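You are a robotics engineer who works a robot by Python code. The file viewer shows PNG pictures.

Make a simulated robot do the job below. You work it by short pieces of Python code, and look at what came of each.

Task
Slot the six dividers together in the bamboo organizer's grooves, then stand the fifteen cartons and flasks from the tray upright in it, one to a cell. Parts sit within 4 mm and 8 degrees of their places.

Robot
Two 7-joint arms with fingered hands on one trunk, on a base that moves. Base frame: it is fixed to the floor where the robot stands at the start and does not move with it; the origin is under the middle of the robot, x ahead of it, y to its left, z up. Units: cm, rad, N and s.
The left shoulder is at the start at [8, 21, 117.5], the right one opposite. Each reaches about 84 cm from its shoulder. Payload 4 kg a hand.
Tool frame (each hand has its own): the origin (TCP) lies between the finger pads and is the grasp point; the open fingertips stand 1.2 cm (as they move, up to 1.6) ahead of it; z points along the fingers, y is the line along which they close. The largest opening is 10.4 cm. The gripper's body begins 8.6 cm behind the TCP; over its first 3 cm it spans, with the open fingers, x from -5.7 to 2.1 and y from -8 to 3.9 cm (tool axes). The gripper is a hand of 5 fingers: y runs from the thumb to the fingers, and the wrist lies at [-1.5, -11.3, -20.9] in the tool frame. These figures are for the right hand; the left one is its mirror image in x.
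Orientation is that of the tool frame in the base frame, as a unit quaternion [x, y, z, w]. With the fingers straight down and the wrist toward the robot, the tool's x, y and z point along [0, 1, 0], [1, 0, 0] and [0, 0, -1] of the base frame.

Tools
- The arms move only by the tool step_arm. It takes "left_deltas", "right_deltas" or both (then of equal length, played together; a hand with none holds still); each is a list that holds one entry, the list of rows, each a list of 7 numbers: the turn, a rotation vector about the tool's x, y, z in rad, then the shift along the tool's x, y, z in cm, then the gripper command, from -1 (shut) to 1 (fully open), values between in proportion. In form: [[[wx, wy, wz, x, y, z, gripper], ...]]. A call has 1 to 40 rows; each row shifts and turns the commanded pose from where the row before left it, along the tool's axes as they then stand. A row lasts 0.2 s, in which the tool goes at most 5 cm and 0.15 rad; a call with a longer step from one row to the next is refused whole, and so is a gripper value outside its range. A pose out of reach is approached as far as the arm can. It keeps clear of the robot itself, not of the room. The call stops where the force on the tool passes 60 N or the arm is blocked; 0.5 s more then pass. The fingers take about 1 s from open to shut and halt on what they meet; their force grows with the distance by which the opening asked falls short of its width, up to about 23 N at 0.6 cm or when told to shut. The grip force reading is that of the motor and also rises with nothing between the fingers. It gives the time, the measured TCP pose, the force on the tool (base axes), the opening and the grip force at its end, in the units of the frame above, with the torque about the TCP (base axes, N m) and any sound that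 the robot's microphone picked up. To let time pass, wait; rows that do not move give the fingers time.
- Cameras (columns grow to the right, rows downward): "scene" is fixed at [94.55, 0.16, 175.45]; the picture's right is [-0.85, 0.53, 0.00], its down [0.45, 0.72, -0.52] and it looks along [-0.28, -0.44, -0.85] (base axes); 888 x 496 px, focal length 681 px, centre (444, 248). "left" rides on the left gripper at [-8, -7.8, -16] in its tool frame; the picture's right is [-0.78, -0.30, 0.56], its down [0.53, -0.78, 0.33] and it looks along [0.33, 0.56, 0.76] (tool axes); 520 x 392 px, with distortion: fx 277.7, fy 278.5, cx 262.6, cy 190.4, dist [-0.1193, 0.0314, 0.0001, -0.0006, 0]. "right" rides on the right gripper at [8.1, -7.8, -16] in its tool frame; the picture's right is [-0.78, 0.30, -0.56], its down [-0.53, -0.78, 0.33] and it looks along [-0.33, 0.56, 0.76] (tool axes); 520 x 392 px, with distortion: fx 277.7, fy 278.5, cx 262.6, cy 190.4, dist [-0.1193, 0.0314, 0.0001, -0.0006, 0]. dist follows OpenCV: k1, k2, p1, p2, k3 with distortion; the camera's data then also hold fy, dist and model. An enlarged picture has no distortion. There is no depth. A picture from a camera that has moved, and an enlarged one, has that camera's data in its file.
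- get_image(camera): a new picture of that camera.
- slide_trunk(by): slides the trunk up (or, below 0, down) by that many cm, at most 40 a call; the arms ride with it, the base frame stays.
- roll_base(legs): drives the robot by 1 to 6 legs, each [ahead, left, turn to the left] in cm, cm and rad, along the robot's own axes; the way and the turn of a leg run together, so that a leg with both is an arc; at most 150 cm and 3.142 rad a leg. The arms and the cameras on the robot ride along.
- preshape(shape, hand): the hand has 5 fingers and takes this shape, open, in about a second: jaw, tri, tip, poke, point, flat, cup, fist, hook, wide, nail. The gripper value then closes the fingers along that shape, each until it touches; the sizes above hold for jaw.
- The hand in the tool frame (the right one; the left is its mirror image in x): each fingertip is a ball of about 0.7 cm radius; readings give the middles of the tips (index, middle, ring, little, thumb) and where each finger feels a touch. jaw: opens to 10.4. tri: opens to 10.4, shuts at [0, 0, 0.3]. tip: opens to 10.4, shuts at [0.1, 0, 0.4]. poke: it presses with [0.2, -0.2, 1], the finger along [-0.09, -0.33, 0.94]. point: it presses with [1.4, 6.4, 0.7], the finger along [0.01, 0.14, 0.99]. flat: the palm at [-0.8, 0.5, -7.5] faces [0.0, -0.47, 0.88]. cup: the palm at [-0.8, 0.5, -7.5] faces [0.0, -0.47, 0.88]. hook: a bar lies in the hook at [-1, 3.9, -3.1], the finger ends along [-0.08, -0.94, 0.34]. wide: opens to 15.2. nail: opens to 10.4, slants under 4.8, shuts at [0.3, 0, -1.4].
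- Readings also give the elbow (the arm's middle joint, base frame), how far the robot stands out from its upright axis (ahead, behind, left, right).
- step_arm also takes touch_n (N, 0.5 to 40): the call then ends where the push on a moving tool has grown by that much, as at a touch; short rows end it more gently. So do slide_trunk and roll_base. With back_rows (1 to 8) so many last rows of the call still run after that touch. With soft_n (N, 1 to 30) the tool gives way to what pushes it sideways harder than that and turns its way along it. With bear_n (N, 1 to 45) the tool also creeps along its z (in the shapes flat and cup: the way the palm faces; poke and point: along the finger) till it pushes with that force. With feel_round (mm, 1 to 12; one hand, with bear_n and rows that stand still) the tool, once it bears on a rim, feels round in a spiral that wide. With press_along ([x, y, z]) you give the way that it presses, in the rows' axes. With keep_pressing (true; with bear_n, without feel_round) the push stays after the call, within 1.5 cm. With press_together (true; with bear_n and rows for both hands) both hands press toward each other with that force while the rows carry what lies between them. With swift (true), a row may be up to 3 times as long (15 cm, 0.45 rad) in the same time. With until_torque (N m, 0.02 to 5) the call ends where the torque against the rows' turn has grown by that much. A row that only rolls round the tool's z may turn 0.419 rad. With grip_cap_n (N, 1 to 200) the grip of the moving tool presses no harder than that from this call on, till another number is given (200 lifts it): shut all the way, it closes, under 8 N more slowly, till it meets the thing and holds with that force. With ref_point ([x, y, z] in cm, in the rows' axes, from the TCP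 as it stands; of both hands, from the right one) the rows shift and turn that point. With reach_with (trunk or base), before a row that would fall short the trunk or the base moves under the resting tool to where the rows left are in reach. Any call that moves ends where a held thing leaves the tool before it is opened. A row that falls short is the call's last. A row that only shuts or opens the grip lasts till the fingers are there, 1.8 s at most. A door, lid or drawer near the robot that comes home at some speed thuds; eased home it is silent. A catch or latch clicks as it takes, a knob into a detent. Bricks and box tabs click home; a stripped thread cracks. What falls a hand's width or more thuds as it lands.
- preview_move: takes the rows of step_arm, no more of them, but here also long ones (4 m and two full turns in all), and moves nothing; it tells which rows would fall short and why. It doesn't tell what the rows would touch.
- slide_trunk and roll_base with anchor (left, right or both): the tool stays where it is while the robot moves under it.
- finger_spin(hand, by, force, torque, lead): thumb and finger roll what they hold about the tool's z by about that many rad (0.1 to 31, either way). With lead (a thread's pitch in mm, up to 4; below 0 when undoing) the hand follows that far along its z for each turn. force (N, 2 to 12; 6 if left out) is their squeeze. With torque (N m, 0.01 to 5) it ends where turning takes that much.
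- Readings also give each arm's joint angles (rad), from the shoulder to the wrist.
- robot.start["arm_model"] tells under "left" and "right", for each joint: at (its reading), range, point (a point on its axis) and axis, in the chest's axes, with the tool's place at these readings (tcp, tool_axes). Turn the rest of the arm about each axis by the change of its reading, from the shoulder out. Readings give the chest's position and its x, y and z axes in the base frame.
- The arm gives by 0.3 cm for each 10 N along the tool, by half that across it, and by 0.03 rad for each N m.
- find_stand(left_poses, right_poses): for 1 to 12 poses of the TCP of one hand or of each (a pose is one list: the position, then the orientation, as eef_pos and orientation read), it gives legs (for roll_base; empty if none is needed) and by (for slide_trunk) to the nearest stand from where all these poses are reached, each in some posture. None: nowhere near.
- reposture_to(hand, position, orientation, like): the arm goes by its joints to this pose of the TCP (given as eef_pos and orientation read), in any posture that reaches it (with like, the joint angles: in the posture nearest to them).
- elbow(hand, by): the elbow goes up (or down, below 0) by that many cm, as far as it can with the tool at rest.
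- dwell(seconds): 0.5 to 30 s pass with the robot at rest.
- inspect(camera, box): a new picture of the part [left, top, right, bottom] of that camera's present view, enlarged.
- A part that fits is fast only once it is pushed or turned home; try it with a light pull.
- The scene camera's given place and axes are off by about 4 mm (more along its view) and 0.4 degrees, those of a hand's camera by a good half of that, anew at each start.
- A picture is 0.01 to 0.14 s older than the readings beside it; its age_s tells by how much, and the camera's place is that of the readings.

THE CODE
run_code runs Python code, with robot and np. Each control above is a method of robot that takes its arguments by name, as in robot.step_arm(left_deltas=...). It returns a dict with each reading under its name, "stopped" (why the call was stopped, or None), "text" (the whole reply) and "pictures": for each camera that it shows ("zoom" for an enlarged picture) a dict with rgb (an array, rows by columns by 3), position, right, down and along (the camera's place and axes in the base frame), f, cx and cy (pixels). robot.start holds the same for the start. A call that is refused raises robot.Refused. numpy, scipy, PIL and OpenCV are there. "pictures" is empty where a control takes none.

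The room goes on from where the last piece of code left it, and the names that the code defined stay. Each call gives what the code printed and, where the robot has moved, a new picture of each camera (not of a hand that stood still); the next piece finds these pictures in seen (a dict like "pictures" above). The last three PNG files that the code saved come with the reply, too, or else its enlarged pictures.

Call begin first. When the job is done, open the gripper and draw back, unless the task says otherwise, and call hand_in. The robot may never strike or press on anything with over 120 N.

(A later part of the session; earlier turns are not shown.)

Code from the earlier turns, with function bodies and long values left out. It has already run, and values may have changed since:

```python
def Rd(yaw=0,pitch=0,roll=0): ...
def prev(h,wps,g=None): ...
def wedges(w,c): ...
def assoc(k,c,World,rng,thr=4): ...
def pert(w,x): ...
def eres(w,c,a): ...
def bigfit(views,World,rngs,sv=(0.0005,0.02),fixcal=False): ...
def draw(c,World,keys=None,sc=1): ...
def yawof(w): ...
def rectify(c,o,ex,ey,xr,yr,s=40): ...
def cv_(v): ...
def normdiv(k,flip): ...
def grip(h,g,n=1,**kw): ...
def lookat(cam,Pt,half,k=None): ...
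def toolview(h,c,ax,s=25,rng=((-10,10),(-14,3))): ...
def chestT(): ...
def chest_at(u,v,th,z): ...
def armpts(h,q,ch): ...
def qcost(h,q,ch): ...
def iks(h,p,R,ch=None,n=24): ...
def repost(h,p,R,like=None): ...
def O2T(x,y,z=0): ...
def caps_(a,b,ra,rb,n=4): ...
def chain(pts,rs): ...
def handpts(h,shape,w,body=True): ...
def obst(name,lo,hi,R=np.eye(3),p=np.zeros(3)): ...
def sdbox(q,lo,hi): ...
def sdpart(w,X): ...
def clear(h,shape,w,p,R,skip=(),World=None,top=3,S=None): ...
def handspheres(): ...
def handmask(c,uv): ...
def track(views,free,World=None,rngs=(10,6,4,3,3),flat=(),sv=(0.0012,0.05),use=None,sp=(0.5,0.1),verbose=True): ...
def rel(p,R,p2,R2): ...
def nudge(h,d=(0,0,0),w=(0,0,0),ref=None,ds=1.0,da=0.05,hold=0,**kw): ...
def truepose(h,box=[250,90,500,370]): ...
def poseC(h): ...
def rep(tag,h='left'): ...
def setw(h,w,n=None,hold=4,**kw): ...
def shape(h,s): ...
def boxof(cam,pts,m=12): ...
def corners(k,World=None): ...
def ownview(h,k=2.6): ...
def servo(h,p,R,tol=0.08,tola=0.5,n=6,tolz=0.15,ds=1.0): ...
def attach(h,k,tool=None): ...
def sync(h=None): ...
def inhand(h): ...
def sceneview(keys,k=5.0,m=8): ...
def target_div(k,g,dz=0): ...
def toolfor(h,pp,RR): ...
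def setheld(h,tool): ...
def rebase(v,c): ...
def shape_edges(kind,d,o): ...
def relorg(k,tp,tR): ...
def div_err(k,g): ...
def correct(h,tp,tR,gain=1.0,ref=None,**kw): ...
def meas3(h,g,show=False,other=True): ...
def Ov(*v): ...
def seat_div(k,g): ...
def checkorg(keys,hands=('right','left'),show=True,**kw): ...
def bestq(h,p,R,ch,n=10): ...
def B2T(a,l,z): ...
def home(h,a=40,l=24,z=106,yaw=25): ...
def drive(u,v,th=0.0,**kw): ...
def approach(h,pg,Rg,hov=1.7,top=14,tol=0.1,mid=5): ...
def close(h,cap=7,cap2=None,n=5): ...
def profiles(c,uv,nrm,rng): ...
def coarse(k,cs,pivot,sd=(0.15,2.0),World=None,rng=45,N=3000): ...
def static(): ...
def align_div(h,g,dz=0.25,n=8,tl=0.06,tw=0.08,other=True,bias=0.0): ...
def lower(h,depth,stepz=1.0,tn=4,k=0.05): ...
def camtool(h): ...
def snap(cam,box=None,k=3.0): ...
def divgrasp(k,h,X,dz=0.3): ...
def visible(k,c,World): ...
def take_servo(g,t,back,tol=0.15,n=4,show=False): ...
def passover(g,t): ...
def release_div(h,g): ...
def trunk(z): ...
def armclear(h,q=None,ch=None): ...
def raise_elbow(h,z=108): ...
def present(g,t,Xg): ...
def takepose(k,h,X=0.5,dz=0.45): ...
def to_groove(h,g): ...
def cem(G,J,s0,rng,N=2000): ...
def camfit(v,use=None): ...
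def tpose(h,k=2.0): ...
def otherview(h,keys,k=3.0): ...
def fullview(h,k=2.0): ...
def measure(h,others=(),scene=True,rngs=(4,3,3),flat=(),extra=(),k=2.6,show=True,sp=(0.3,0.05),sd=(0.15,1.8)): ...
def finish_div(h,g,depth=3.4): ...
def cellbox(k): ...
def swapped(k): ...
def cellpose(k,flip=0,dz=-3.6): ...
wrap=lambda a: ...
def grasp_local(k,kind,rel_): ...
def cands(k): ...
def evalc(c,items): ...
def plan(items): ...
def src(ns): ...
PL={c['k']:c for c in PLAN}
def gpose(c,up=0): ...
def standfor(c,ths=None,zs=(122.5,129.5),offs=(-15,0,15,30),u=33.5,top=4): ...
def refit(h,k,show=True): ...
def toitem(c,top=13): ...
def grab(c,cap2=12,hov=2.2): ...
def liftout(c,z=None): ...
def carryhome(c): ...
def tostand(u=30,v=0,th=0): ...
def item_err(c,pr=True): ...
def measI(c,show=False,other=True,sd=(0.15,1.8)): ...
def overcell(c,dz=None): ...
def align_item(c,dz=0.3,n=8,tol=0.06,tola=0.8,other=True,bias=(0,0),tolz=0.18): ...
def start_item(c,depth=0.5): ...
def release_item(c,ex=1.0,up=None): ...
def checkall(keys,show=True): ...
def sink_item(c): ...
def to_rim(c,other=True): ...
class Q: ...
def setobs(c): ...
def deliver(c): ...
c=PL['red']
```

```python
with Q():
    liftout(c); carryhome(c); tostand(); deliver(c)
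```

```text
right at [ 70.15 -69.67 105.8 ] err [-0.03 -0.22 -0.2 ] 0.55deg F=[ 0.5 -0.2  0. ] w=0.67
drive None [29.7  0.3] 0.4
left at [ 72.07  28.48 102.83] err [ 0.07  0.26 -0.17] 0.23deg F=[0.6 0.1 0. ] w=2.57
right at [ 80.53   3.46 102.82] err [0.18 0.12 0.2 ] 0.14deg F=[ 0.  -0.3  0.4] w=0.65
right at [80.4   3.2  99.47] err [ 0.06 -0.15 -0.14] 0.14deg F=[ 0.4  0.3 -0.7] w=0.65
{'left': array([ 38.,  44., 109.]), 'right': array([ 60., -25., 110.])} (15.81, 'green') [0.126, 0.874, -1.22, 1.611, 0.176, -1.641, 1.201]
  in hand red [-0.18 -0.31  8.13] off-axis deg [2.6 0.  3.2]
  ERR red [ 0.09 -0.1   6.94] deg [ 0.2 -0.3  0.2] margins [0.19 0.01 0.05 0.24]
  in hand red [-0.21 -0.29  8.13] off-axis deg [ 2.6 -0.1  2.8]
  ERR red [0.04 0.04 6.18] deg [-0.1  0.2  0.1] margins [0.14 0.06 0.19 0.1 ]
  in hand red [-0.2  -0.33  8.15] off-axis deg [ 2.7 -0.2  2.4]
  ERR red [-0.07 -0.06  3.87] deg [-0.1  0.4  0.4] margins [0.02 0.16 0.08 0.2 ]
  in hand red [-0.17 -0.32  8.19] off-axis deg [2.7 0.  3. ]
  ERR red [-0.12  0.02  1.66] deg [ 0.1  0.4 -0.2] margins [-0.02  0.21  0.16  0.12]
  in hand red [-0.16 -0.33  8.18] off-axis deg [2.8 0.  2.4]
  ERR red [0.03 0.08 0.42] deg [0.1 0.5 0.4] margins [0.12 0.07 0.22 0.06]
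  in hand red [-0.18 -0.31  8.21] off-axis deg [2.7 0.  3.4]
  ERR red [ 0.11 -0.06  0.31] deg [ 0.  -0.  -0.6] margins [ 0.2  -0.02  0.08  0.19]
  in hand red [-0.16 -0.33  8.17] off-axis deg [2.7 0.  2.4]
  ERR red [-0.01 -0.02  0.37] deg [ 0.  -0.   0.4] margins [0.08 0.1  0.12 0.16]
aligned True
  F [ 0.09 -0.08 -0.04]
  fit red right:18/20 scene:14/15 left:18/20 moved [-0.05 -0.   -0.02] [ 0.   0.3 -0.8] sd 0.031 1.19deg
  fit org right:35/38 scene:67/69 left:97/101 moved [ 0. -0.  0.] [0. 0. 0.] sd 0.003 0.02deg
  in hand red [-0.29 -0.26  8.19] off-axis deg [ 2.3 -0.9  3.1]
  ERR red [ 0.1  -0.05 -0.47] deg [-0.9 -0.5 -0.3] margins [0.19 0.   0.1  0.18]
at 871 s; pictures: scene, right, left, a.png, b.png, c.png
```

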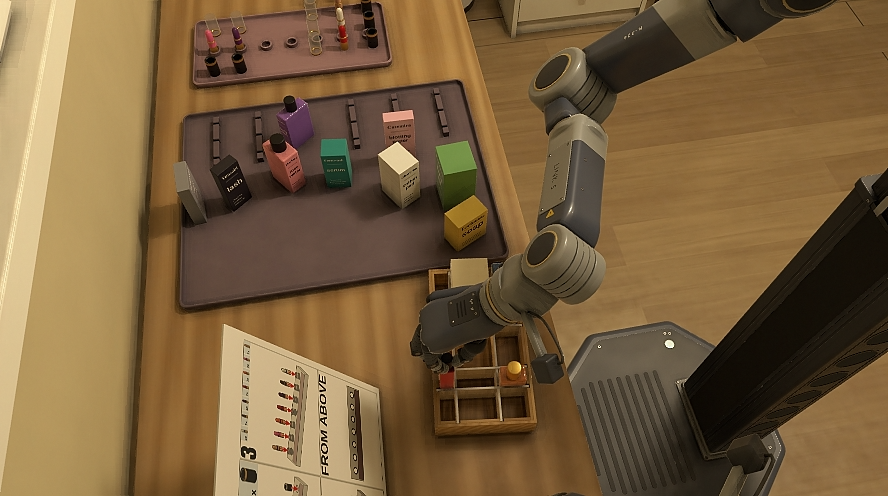

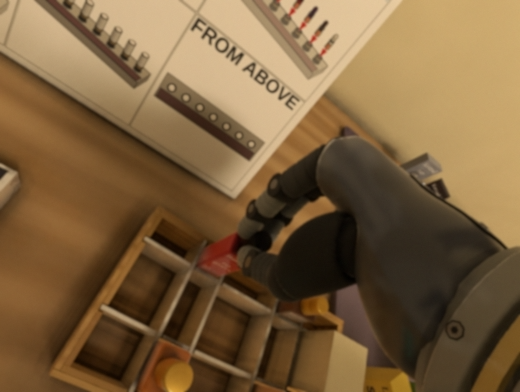

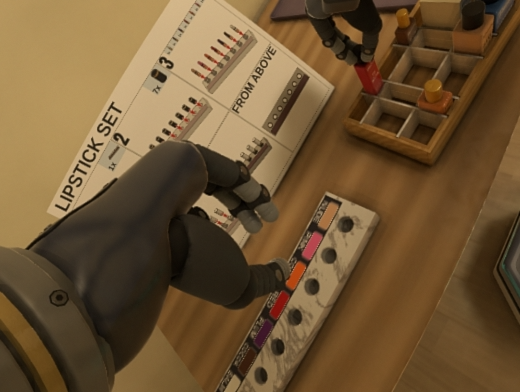

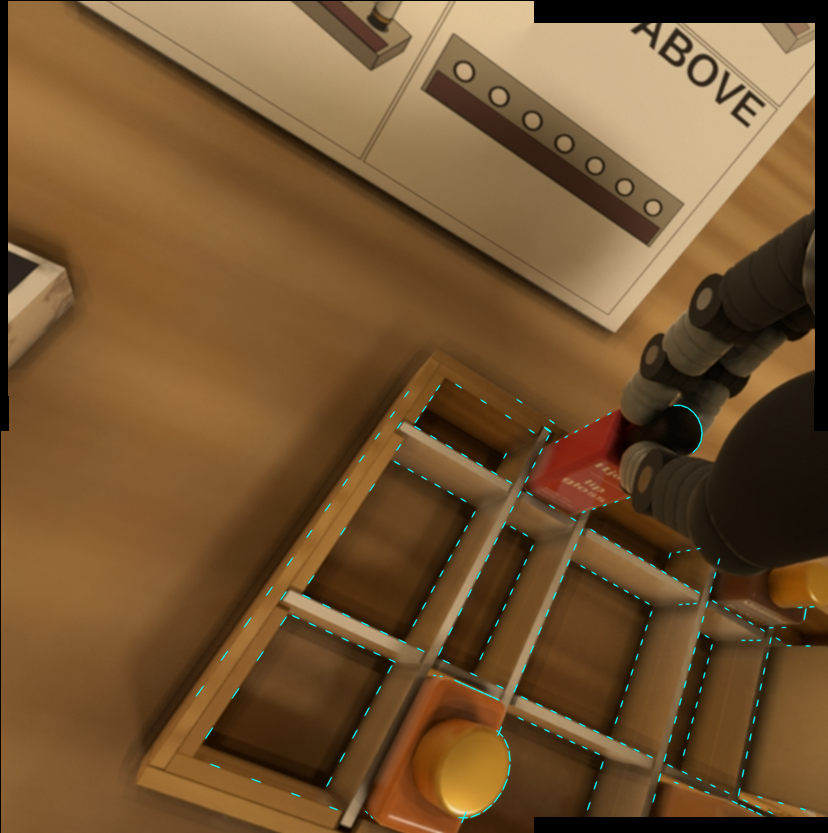

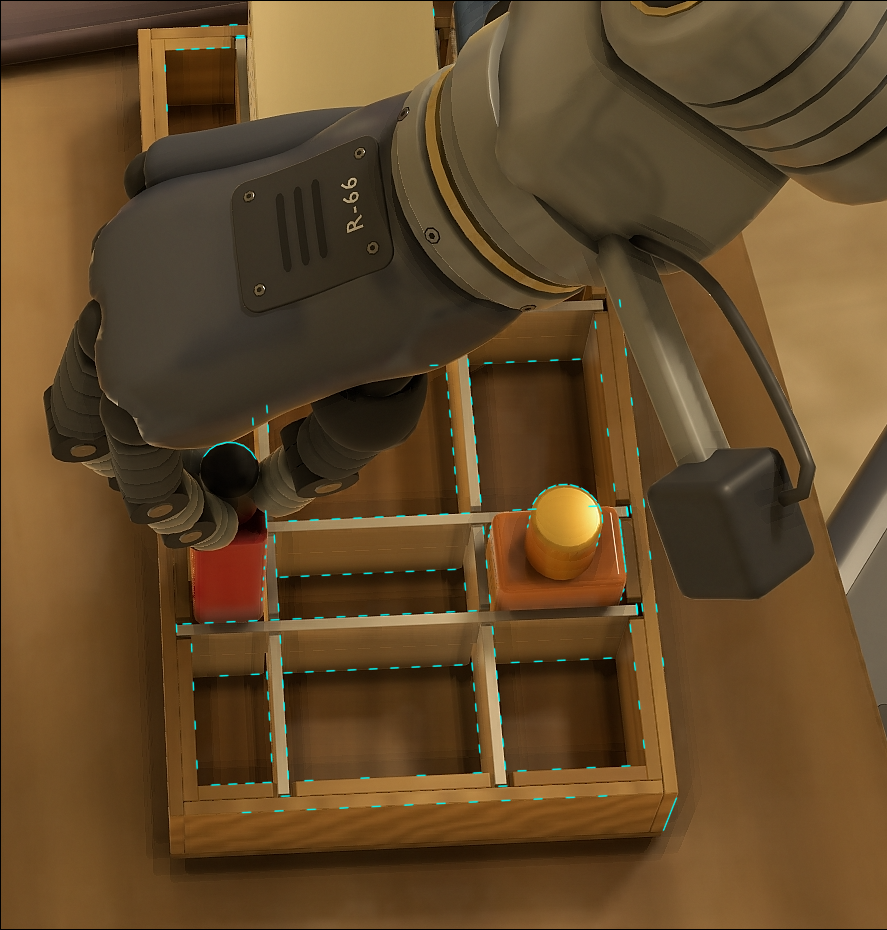

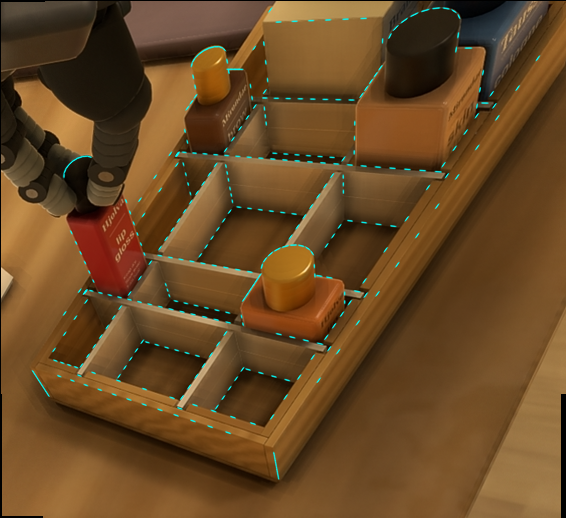

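```python
with Q():
    sink_item(c); release_item(c)
    home('right'); home('left')
def placeclear(c,ex=1.0,pitch=2):
    k=c['k']; tp,tR=cellpose(k,c['flip']); R=Rd(np.degrees(np.arctan2(tR[1,0],tR[0,0]))+c['r'],pitch)
    return clear(c['h'],'tri',c['wd']+ex,tp+[0,0,c['z']+c['drop']]+c['dx']*R[:,0],R,skip=[k])
c=PL['yellow']
for dx in (-1,-0.5,0,0.5,1.0,1.3):
    for dz in (0,0.25):
        c2=dict(c,dx=dx,z=c['z']+dz); pg,Rg=gpose(c2)
        print(dx,dz,clear('left','tri',c['wd']+1.4,pg,Rg,skip=['yellow'],top=1),clear('left','tri',c['wd']+1.0,pg,Rg,skip=['yellow'],top=1),placeclear(c2))
```

```text
lower 0.65 [ 0.1 -0.2  0.1] [ 0.4  0.5 -0.6]
   lower 1.3 [ 0.1  0.2 -0.2] [ 0.6 -0.1 -0.2]
  in hand red [-0.2  -0.32  8.19] off-axis deg [ 2.7 -0.4  2.9]
  ERR red [-0.15  0.04 -1.74] deg [-0.3 -0.1 -0. ] margins [-0.05  0.25  0.2   0.09]
   lower 0.65 [ 0.   0.1 -0. ] [-0.1 -0.8  0. ]
   lower 1.3 [ 0.2  0.2 -0.1] [ 0.1  0.1 -0.4]
   lower 1.71 [ 0.  -0.1 -0.3] [-0.7  0.8 -0.7]
  in hand red [-0.18 -0.34  8.19] off-axis deg [ 2.8 -0.2  2.8]
  ERR red [-0.09  0.11 -3.38] deg [-0.1 -0.   0. ] margins [0.   0.2  0.26 0.03]
setw right w=2.59 f=0.0 [[0.83, 1.94, 0.35], [-0.76, 1.99, 0.37], [-2.45, -0.73, -5.57], [-3.52, -0.79, -6.15], [0.02, -2.19, 0.32]]
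  fit red scene:14/25 right:17/23 left:23/24 moved [0.01 0.15 0.05] [0.5 0.2 0.1] sd 0.026 0.46deg
  SEAT red [-0.01  0.15  0.05] [0.5 0.2 0.1]
right at [ 69.8  -23.18 106.15] err [-0.17  0.08  0.15] 0.55deg F=[-0.4 -0.9 -0.7] w=2.59
left at [ 69.26  24.63 105.79] err [-0.26 -0.1  -0.21] 0.23deg F=[-0.3 -0.2  0.2] w=2.57
-1 0 [(-0.49, 'green')] [(-0.42, 'green')] [(1.43, 'tint'), (1.77, 'org'), (1.98, 'l1')]
-1 0.25 [(-0.4, 'green')] [(-0.29, 'green')] [(1.43, 'tint'), (2.02, 'org'), (2.22, 'l1')]
-0.5 0 [(-0.17, 'green')] [(-0.13, 'green')] [(1.77, 'org'), (1.86, 'tint'), (1.98, 'l1')]
-0.5 0.25 [(-0.11, 'green')] [(-0.04, 'green')] [(1.86, 'tint'), (2.02, 'org'), (2.22, 'l1')]
0 0 [(0.28, 'green')] [(0.31, 'green')] [(1.77, 'org'), (1.98, 'l1'), (2.17, 'orange')]
0 0.25 [(0.33, 'green')] [(0.37, 'green')] [(2.02, 'org'), (2.22, 'l1'), (2.31, 'tint')]
0.5 0 [(0.53, 'green')] [(0.64, 'green')] [(1.77, 'org'), (1.95, 'orange'), (1.98, 'l1')]
0.5 0.25 [(0.57, 'green')] [(0.7, 'green')] [(2.02, 'org'), (2.05, 'orange'), (2.22, 'l1')]
1.0 0 [(0.72, 'green')] [(0.84, 'green')] [(1.56, 'orange'), (1.77, 'org'), (1.98, 'l1')]
1.0 0.25 [(0.77, 'green')] [(0.89, 'green')] [(1.68, 'orange'), (2.02, 'org'), (2.22, 'l1')]
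1.3 0 [(0.84, 'green')] [(0.96, 'green')] [(1.35, 'orange'), (1.77, 'org'), (1.98, 'l1')]
1.3 0.25 [(0.89, 'green')] [(1.01, 'green')] [(1.48, 'orange'), (2.02, 'org'), (2.22, 'l1')]
at 888 s; pictures: scene, right, left, a.png, b.png, c.png
```

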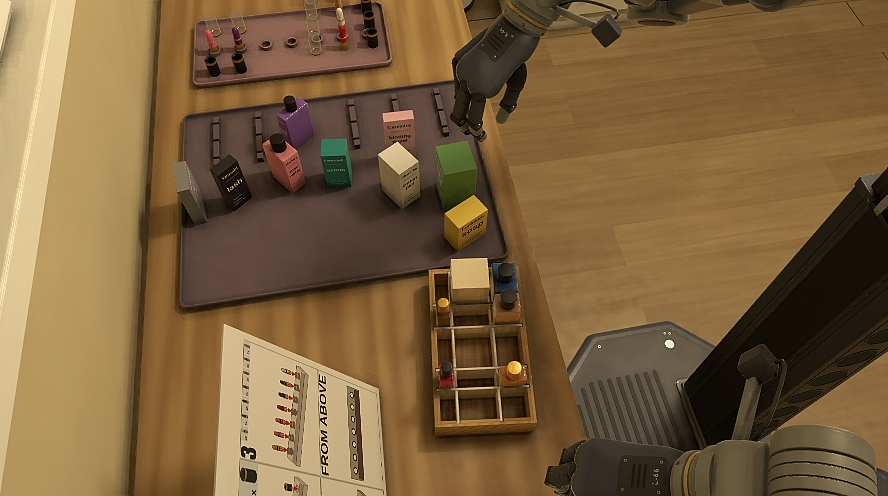

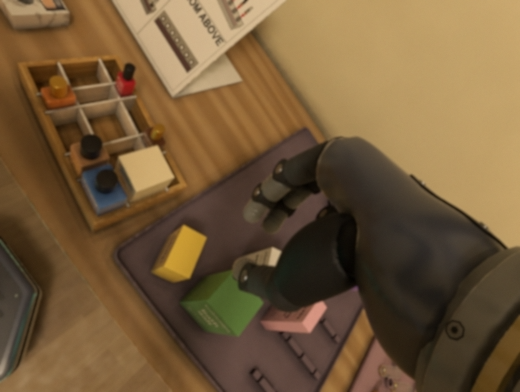

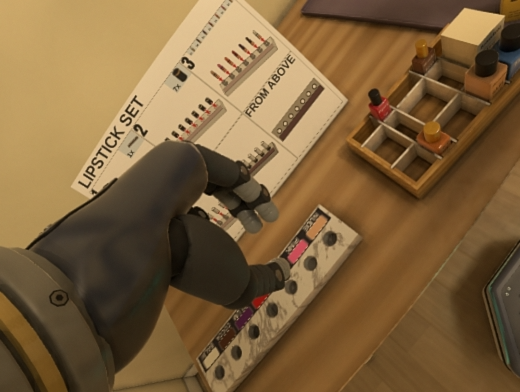

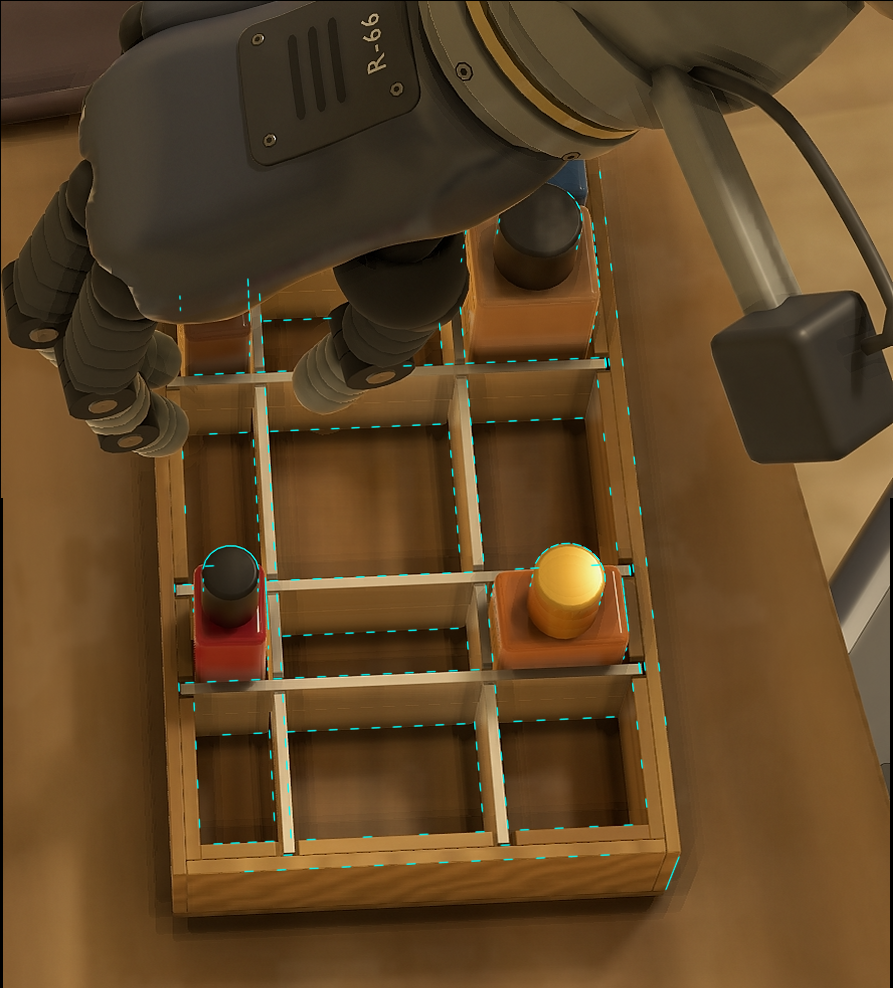

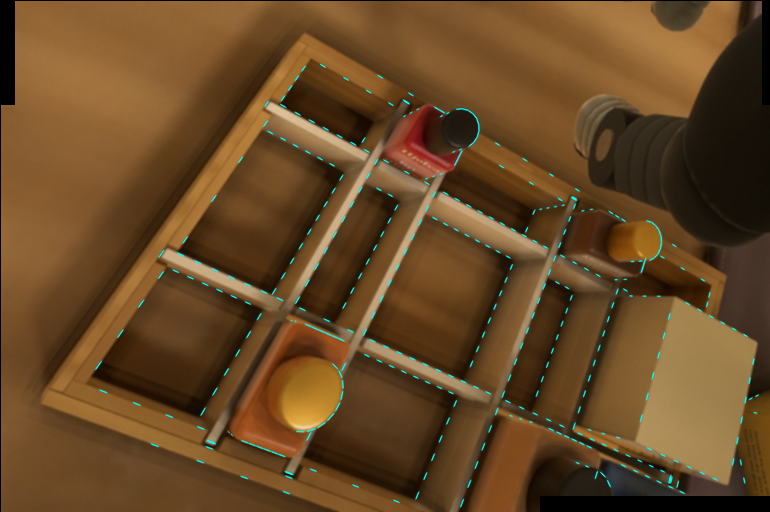

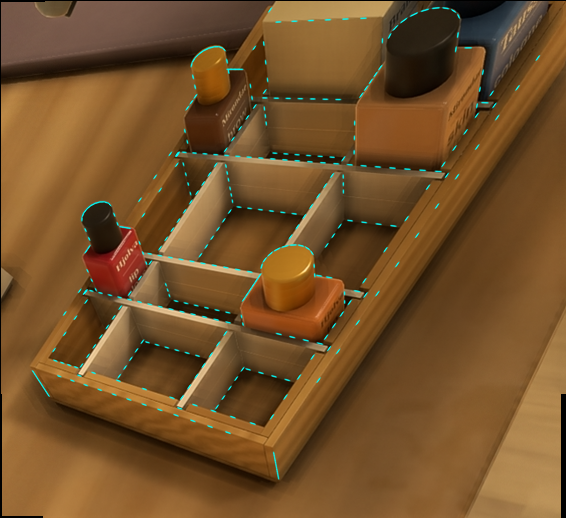

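```python
c=PL['yellow']; c['dx']=0.8; c['z']+=0.1
with Q():
    home('right',l=30); tostand(30,-12,0); pg,Rg=gpose(c); print(prev('left',[(pg+[0,0,13],Rg),(pg,Rg)]))
    toitem(c); assert armclear('left')[0]>5; grab(c,cap2=13,hov=3.2)
```

```text
right at [ 70.25 -29.39 105.74] err [ 0.23 -0.12 -0.26] 0.42deg F=[ 0.2 -0.7 -0.7] w=2.59
drive None [ 29.9 -11.8] 0.2
every row is in reach
setw left w=4.74 f=0.1 [[-0.93, 3.21, 0.36], [0.92, 3.11, 0.36], [2.47, -0.66, -5.63], [3.76, -0.85, -6.18], [-0.02, -3.17, 0.23]]
left at [ 73.19 -21.69  99.83] err [-0.19 -0.03 -0.2 ] 0.20deg F=[0.  0.8 0.7] w=4.74
{'left': array([ 60.,  17., 111.]), 'right': array([ 37., -55., 109.])} (21.05, 'orange')
{'left': array([ 58.,  17., 109.]), 'right': array([ 37., -55., 109.])} (17.62, 'tint')
servo left 1 err [0.01 0.   0.04] [-0.22 -0.    0.08]
at grasp [0.106 0.062 0.136] [-0.28 -0.08  0.08] [-0.23, 0.19, 0.03]
closed left w=3.04 f=13.4 touch [[-0.87, 1.78, 0.34], [0.81, 1.78, 0.42], None, None, [-0.03, -1.68, 0.27]] F [-0.18, 0.07, -0.05]
  in hand yellow [-0.94 -0.13  6.56] off-axis deg [2.1 0.2 0. ]
  moved by closing [ 0.046 -0.118  0.017] [-0.09 -0.2   0.06]
  F [-0.16, -0.32, -0.69] 3.02
  fit yellow left:35/40 scene:29/30 moved [-0.01  0.   -0.02] [0.1 0.1 0.3] sd 0.012 0.14deg
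  in hand yellow [-0.95 -0.13  6.56] off-axis deg [ 2.1  0.2 -0. ]
  lifted [ 0.006 -0.102  1.526] [-0.02 -0.17  0.12]
at 906 s; pictures: scene, right, left, a.png, b.png
```

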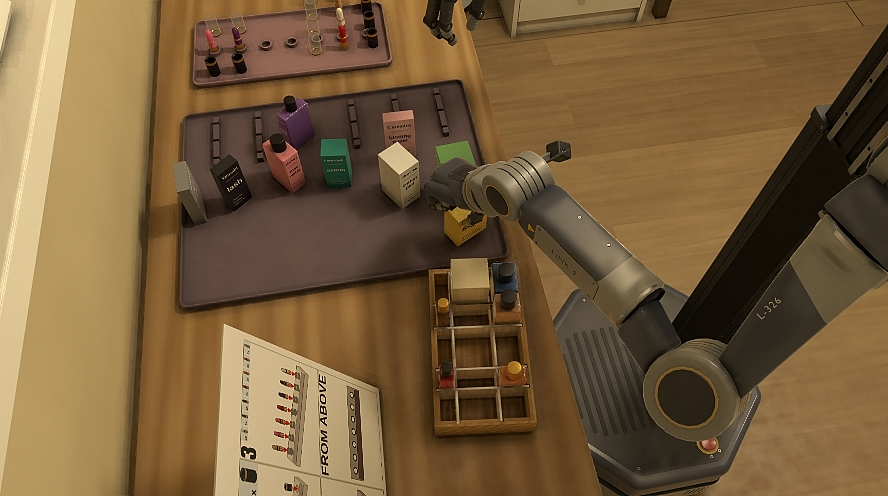

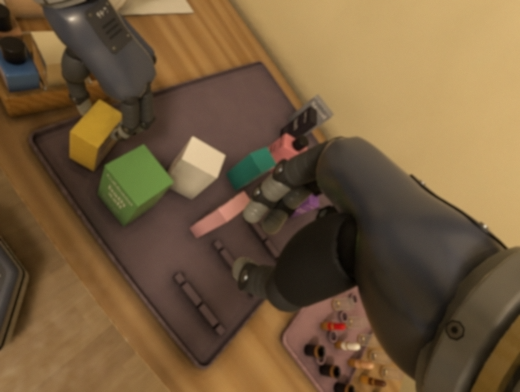

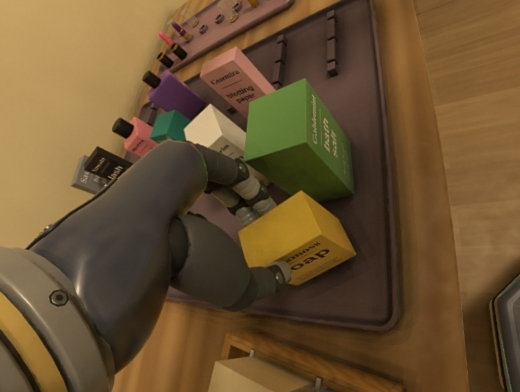

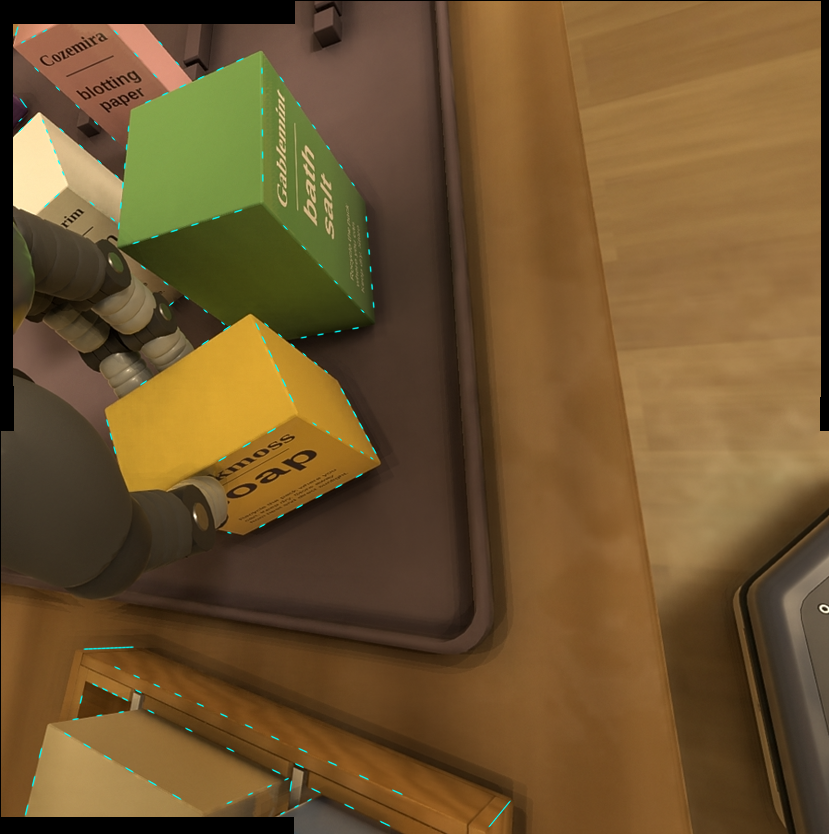

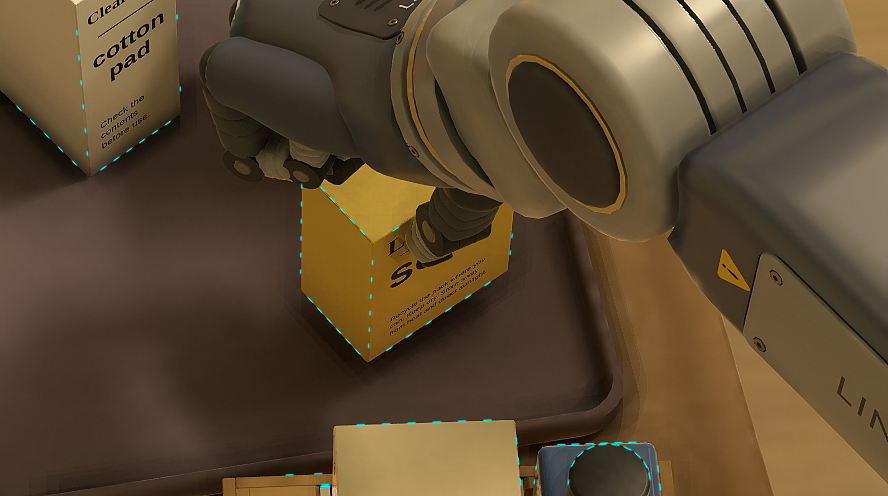

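```python
with Q():
    nudge('left',(0.3,1.0,0.5),ds=0.5); liftout(c); carryhome(c); tostand(); deliver(c)
```

```text
left at [ 70.26  12.6  106.18] err [0.51 0.15 0.18] 0.18deg F=[-0.7 -0.2  0.1] w=3.01
drive None [30.1 -0.3] 0.3
right at [ 71.83 -27.2  102.86] err [-0.17 -0.2  -0.14] 0.37deg F=[ 1.3 -0.2 -0.6] w=2.59
left at [ 70.44   0.93 101.15] err [-0.22  0.15  0.09] 0.37deg F=[-0.2 -0.4  0.4] w=3.02
left at [70.63  0.86 97.92] err [-0.03  0.08 -0.12] 0.40deg F=[-0.1  0.1  0.4] w=3.02
{'left': array([ 53.,  30., 105.]), 'right': array([ 38., -42., 107.])} (20.85, 'table') [0.469, 0.625, -1.473, 2.009, 0.073, -1.644, 1.011]
  in hand yellow [-0.75 -0.07  6.62] off-axis deg [1.6 1.4 0.1]
  ERR yellow [-0.05  0.27  6.96] deg [ 1.  -0.3 -0.1] margins [ 0.07  0.18  0.42 -0.12]
  in hand yellow [-0.8  -0.15  6.62] off-axis deg [2.1 0.4 2.2]
  ERR yellow [-0.02 -0.2   6.22] deg [-0.8  0.4 -2.2] margins [ 0.    0.04 -0.11  0.29]
  in hand yellow [-0.86 -0.12  6.62] off-axis deg [2.1 0.5 1.3]
  ERR yellow [-0.04 -0.19  6.24] deg [-0.3  0.4  0.2] margins [ 0.09  0.16 -0.04  0.34]
  in hand yellow [-0.86 -0.12  6.61] off-axis deg [2.  0.5 1.3]
  ERR yellow [0.08 0.01 6.3 ] deg [-0.1 -0.2  0.3] margins [0.21 0.04 0.16 0.14]
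  in hand yellow [-0.86 -0.12  6.61] off-axis deg [2.  0.5 1.1]
  ERR yellow [0.16 0.02 4.07] deg [-0.2 -0.2  0.4] margins [ 0.27 -0.04  0.17  0.12]
  in hand yellow [-0.85 -0.09  6.62] off-axis deg [ 1.8  0.8 -0.6]
  ERR yellow [ 0.19 -0.08  1.68] deg [ 0.1 -0.3  2.2] margins [ 0.21 -0.16  0.01  0.17]
  in hand yellow [-0.85 -0.08  6.63] off-axis deg [ 1.8  0.8 -0.7]
  ERR yellow [ 0.08 -0.02  1.7 ] deg [ 0.2 -0.3  0.8] margins [0.18 0.01 0.11 0.16]
  in hand yellow [-0.82 -0.08  6.65] off-axis deg [ 1.6  0.8 -0.3]
  ERR yellow [-0.12 -0.02  0.42] deg [ 0.2 -0.4  0.3] margins [-0.    0.23  0.13  0.17]
  in hand yellow [-0.81 -0.07  6.66] off-axis deg [ 1.7  0.9 -0.2]
  ERR yellow [-0.07  0.03  0.36] deg [ 0.3  0.2 -0.3] margins [0.05 0.19 0.18 0.12]
  in hand yellow [-0.82 -0.08  6.64] off-axis deg [ 1.8  0.9 -0.3]
  ERR yellow [-0.05  0.07  0.45] deg [-0.1  0.4  0.3] margins [0.07 0.17 0.22 0.08]
  in hand yellow [-0.82 -0.08  6.65] off-axis deg [ 1.8  0.9 -0.3]
  ERR yellow [-0.01  0.08  0.29] deg [-0.1 -0.  -0.1] margins [0.12 0.13 0.23 0.08]
  in hand yellow [-0.82 -0.09  6.62] off-axis deg [ 1.7  0.9 -0.2]
  ERR yellow [ 0.1  -0.06  0.34] deg [-0.1 -0.1 -0.2] margins [0.22 0.02 0.09 0.21]
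  in hand yellow [-0.81 -0.08  6.63] off-axis deg [ 1.7  1.  -0.2]
  ERR yellow [ 0.05 -0.04  0.23] deg [ 0.1 -0.1  0.3] margins [0.17 0.07 0.11 0.19]
aligned True
  F [-0.21  0.18 -0.94]
  fit yellow left:25/28 scene:3/5 right:25/28 moved [ 0.    0.02 -0.  ] [0.1 0.3 0. ] sd 0.016 0.14deg
  fit org left:63/70 scene:67/72 right:93/101 moved [ 0. -0.  0.] [ 0. -0. -0.] sd 0.003 0.02deg
  in hand yellow [-0.72 -0.09  6.62] off-axis deg [1.6 1.2 1.1]
  ERR yellow [-0.03  0.08 -0.49] deg [ 0.3 -0.2 -1. ] margins [0.05 0.12 0.21 0.05]
at 932 s; pictures: scene, right, left, a.png, b.png, c.png
```

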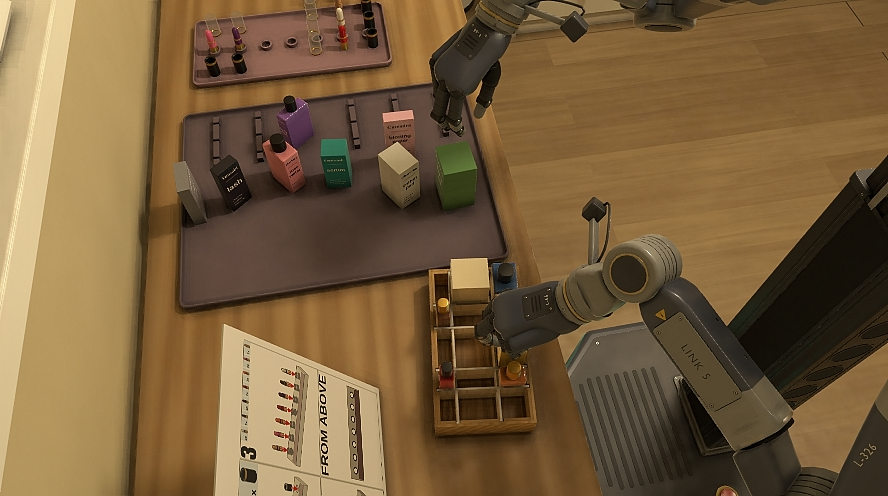

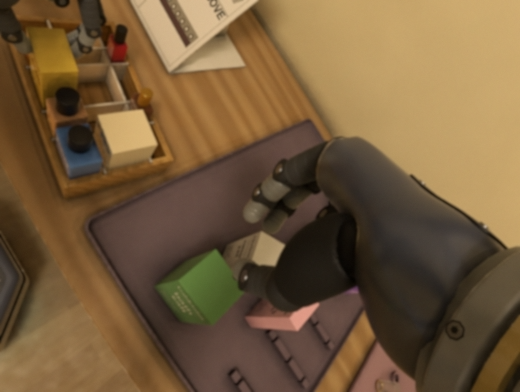

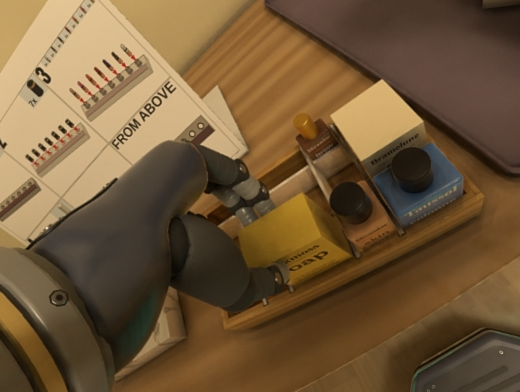

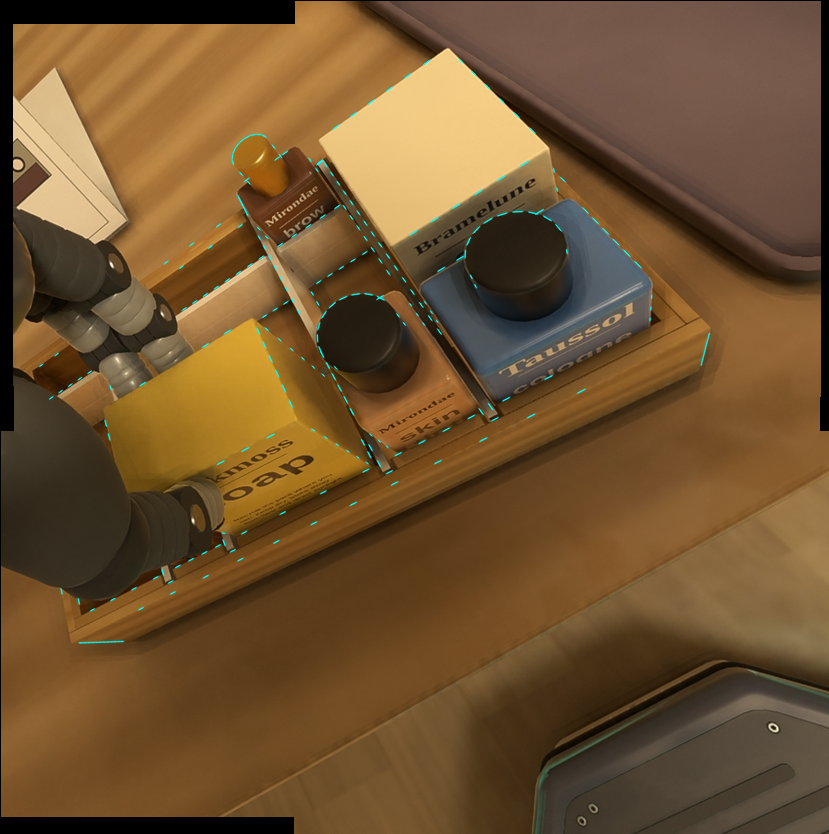

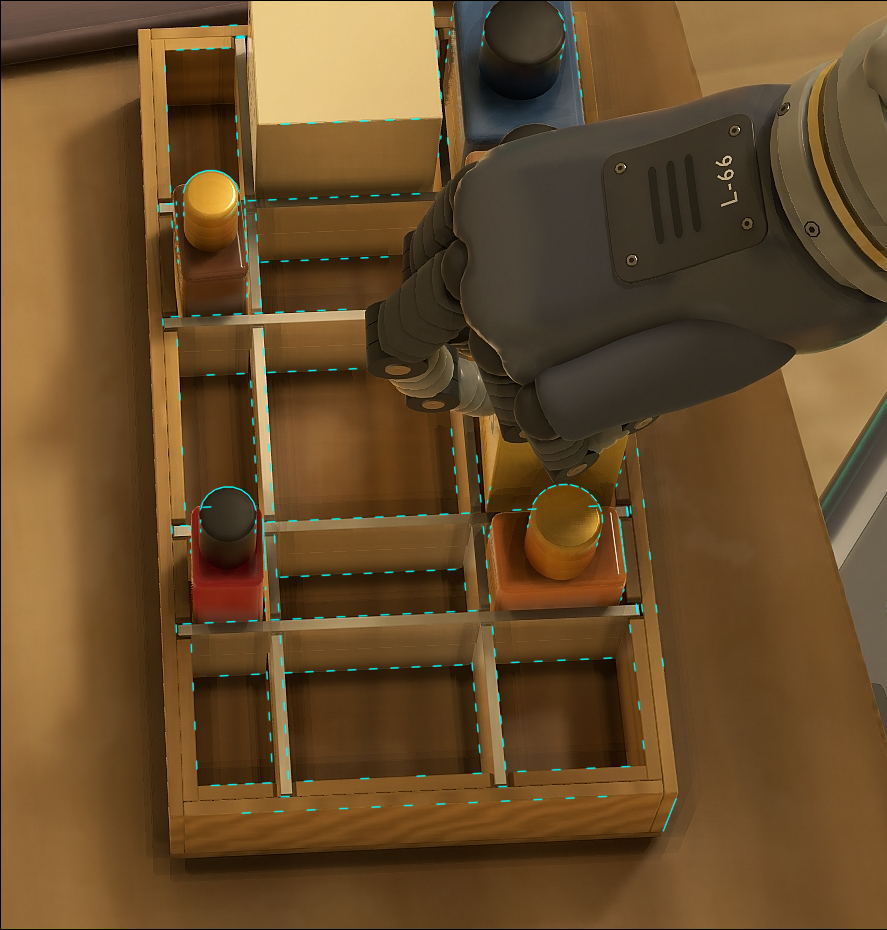

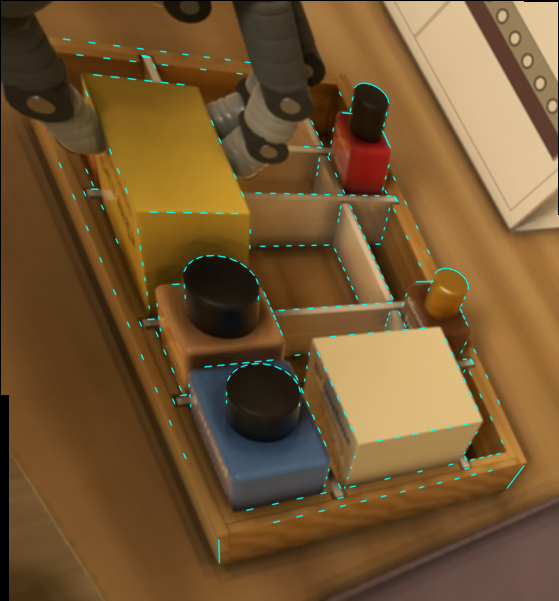

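```python
with Q():
    sink_item(c); release_item(c)
    home('left'); home('right')
    c=PL['teal']; pg,Rg=gpose(c); print(clear('right','tri',c['wd']+1.4,pg,Rg,skip=['teal']),placeclear(c))
    tostand(33.5,-36,15); print(prev('right',[(pg+[0,0,13],Rg),(pg,Rg)]))
```

```text
lower 0.65 [-0.   0.1 -0.4] [-0.5 -0.9  0.6]
   lower 1.3 [ 0.1  0.  -0.7] [ 0.3 -0.6 -0.5]
  in hand yellow [-0.79 -0.06  6.65] off-axis deg [ 1.4  1.  -0.1]
  ERR yellow [ 0.04 -0.06 -1.74] deg [ 0.1 -0.3  0.1] margins [0.15 0.1  0.09 0.22]
   lower 0.65 [-0.1 -0.2 -0.4] [ 0.   0.4 -0.5]
   lower 1.3 [-0.  -0.4 -0.7] [-0.4 -0.3 -0.3]
   lower 1.71 [-0.   0.2 -0.5] [ 0.6  0.7 -0.3]
  in hand yellow [-0.8  -0.13  6.61] off-axis deg [ 1.9  1.  -0.3]
  ERR yellow [ 0.   -0.02 -3.36] deg [0.1 0.2 0.4] margins [0.12 0.1  0.12 0.17]
setw left w=4.46 f=0.0 [[-0.96, 2.97, 0.4], [0.83, 2.98, 0.39], [2.47, -0.6, -5.61], [3.61, -0.79, -6.09], [0.02, -3.15, 0.31]]
  fit yellow scene:23/25 right:18/22 left:33/33 moved [0.08 0.04 0.04] [ 0.2 -0.3 -1.9] sd 0.026 0.23deg
  SEAT yellow [0.07 0.05 0.04] [ 0.2 -0.3 -2. ]
left at [ 69.94  23.52 106.17] err [-0.08 -0.32  0.17] 0.09deg F=[0.3 0.  0.3] w=4.46
right at [ 70.18 -24.13 106.08] err [-0.05  0.03  0.08] 0.32deg F=[-0.   1.2  0.2] w=2.59
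[(2.79, 'rose'), (5.71, 'white'), (6.87, 'comb88')] [(2.37, 'orange'), (3.34, 'org'), (3.49, 'l1')]
drive None [ 33.3 -35.6] 0.4
drive None [ 34.  -35.6] 14.8
every row is in reach
at 953 s; pictures: scene, right, left, a.png, b.png, c.png
```

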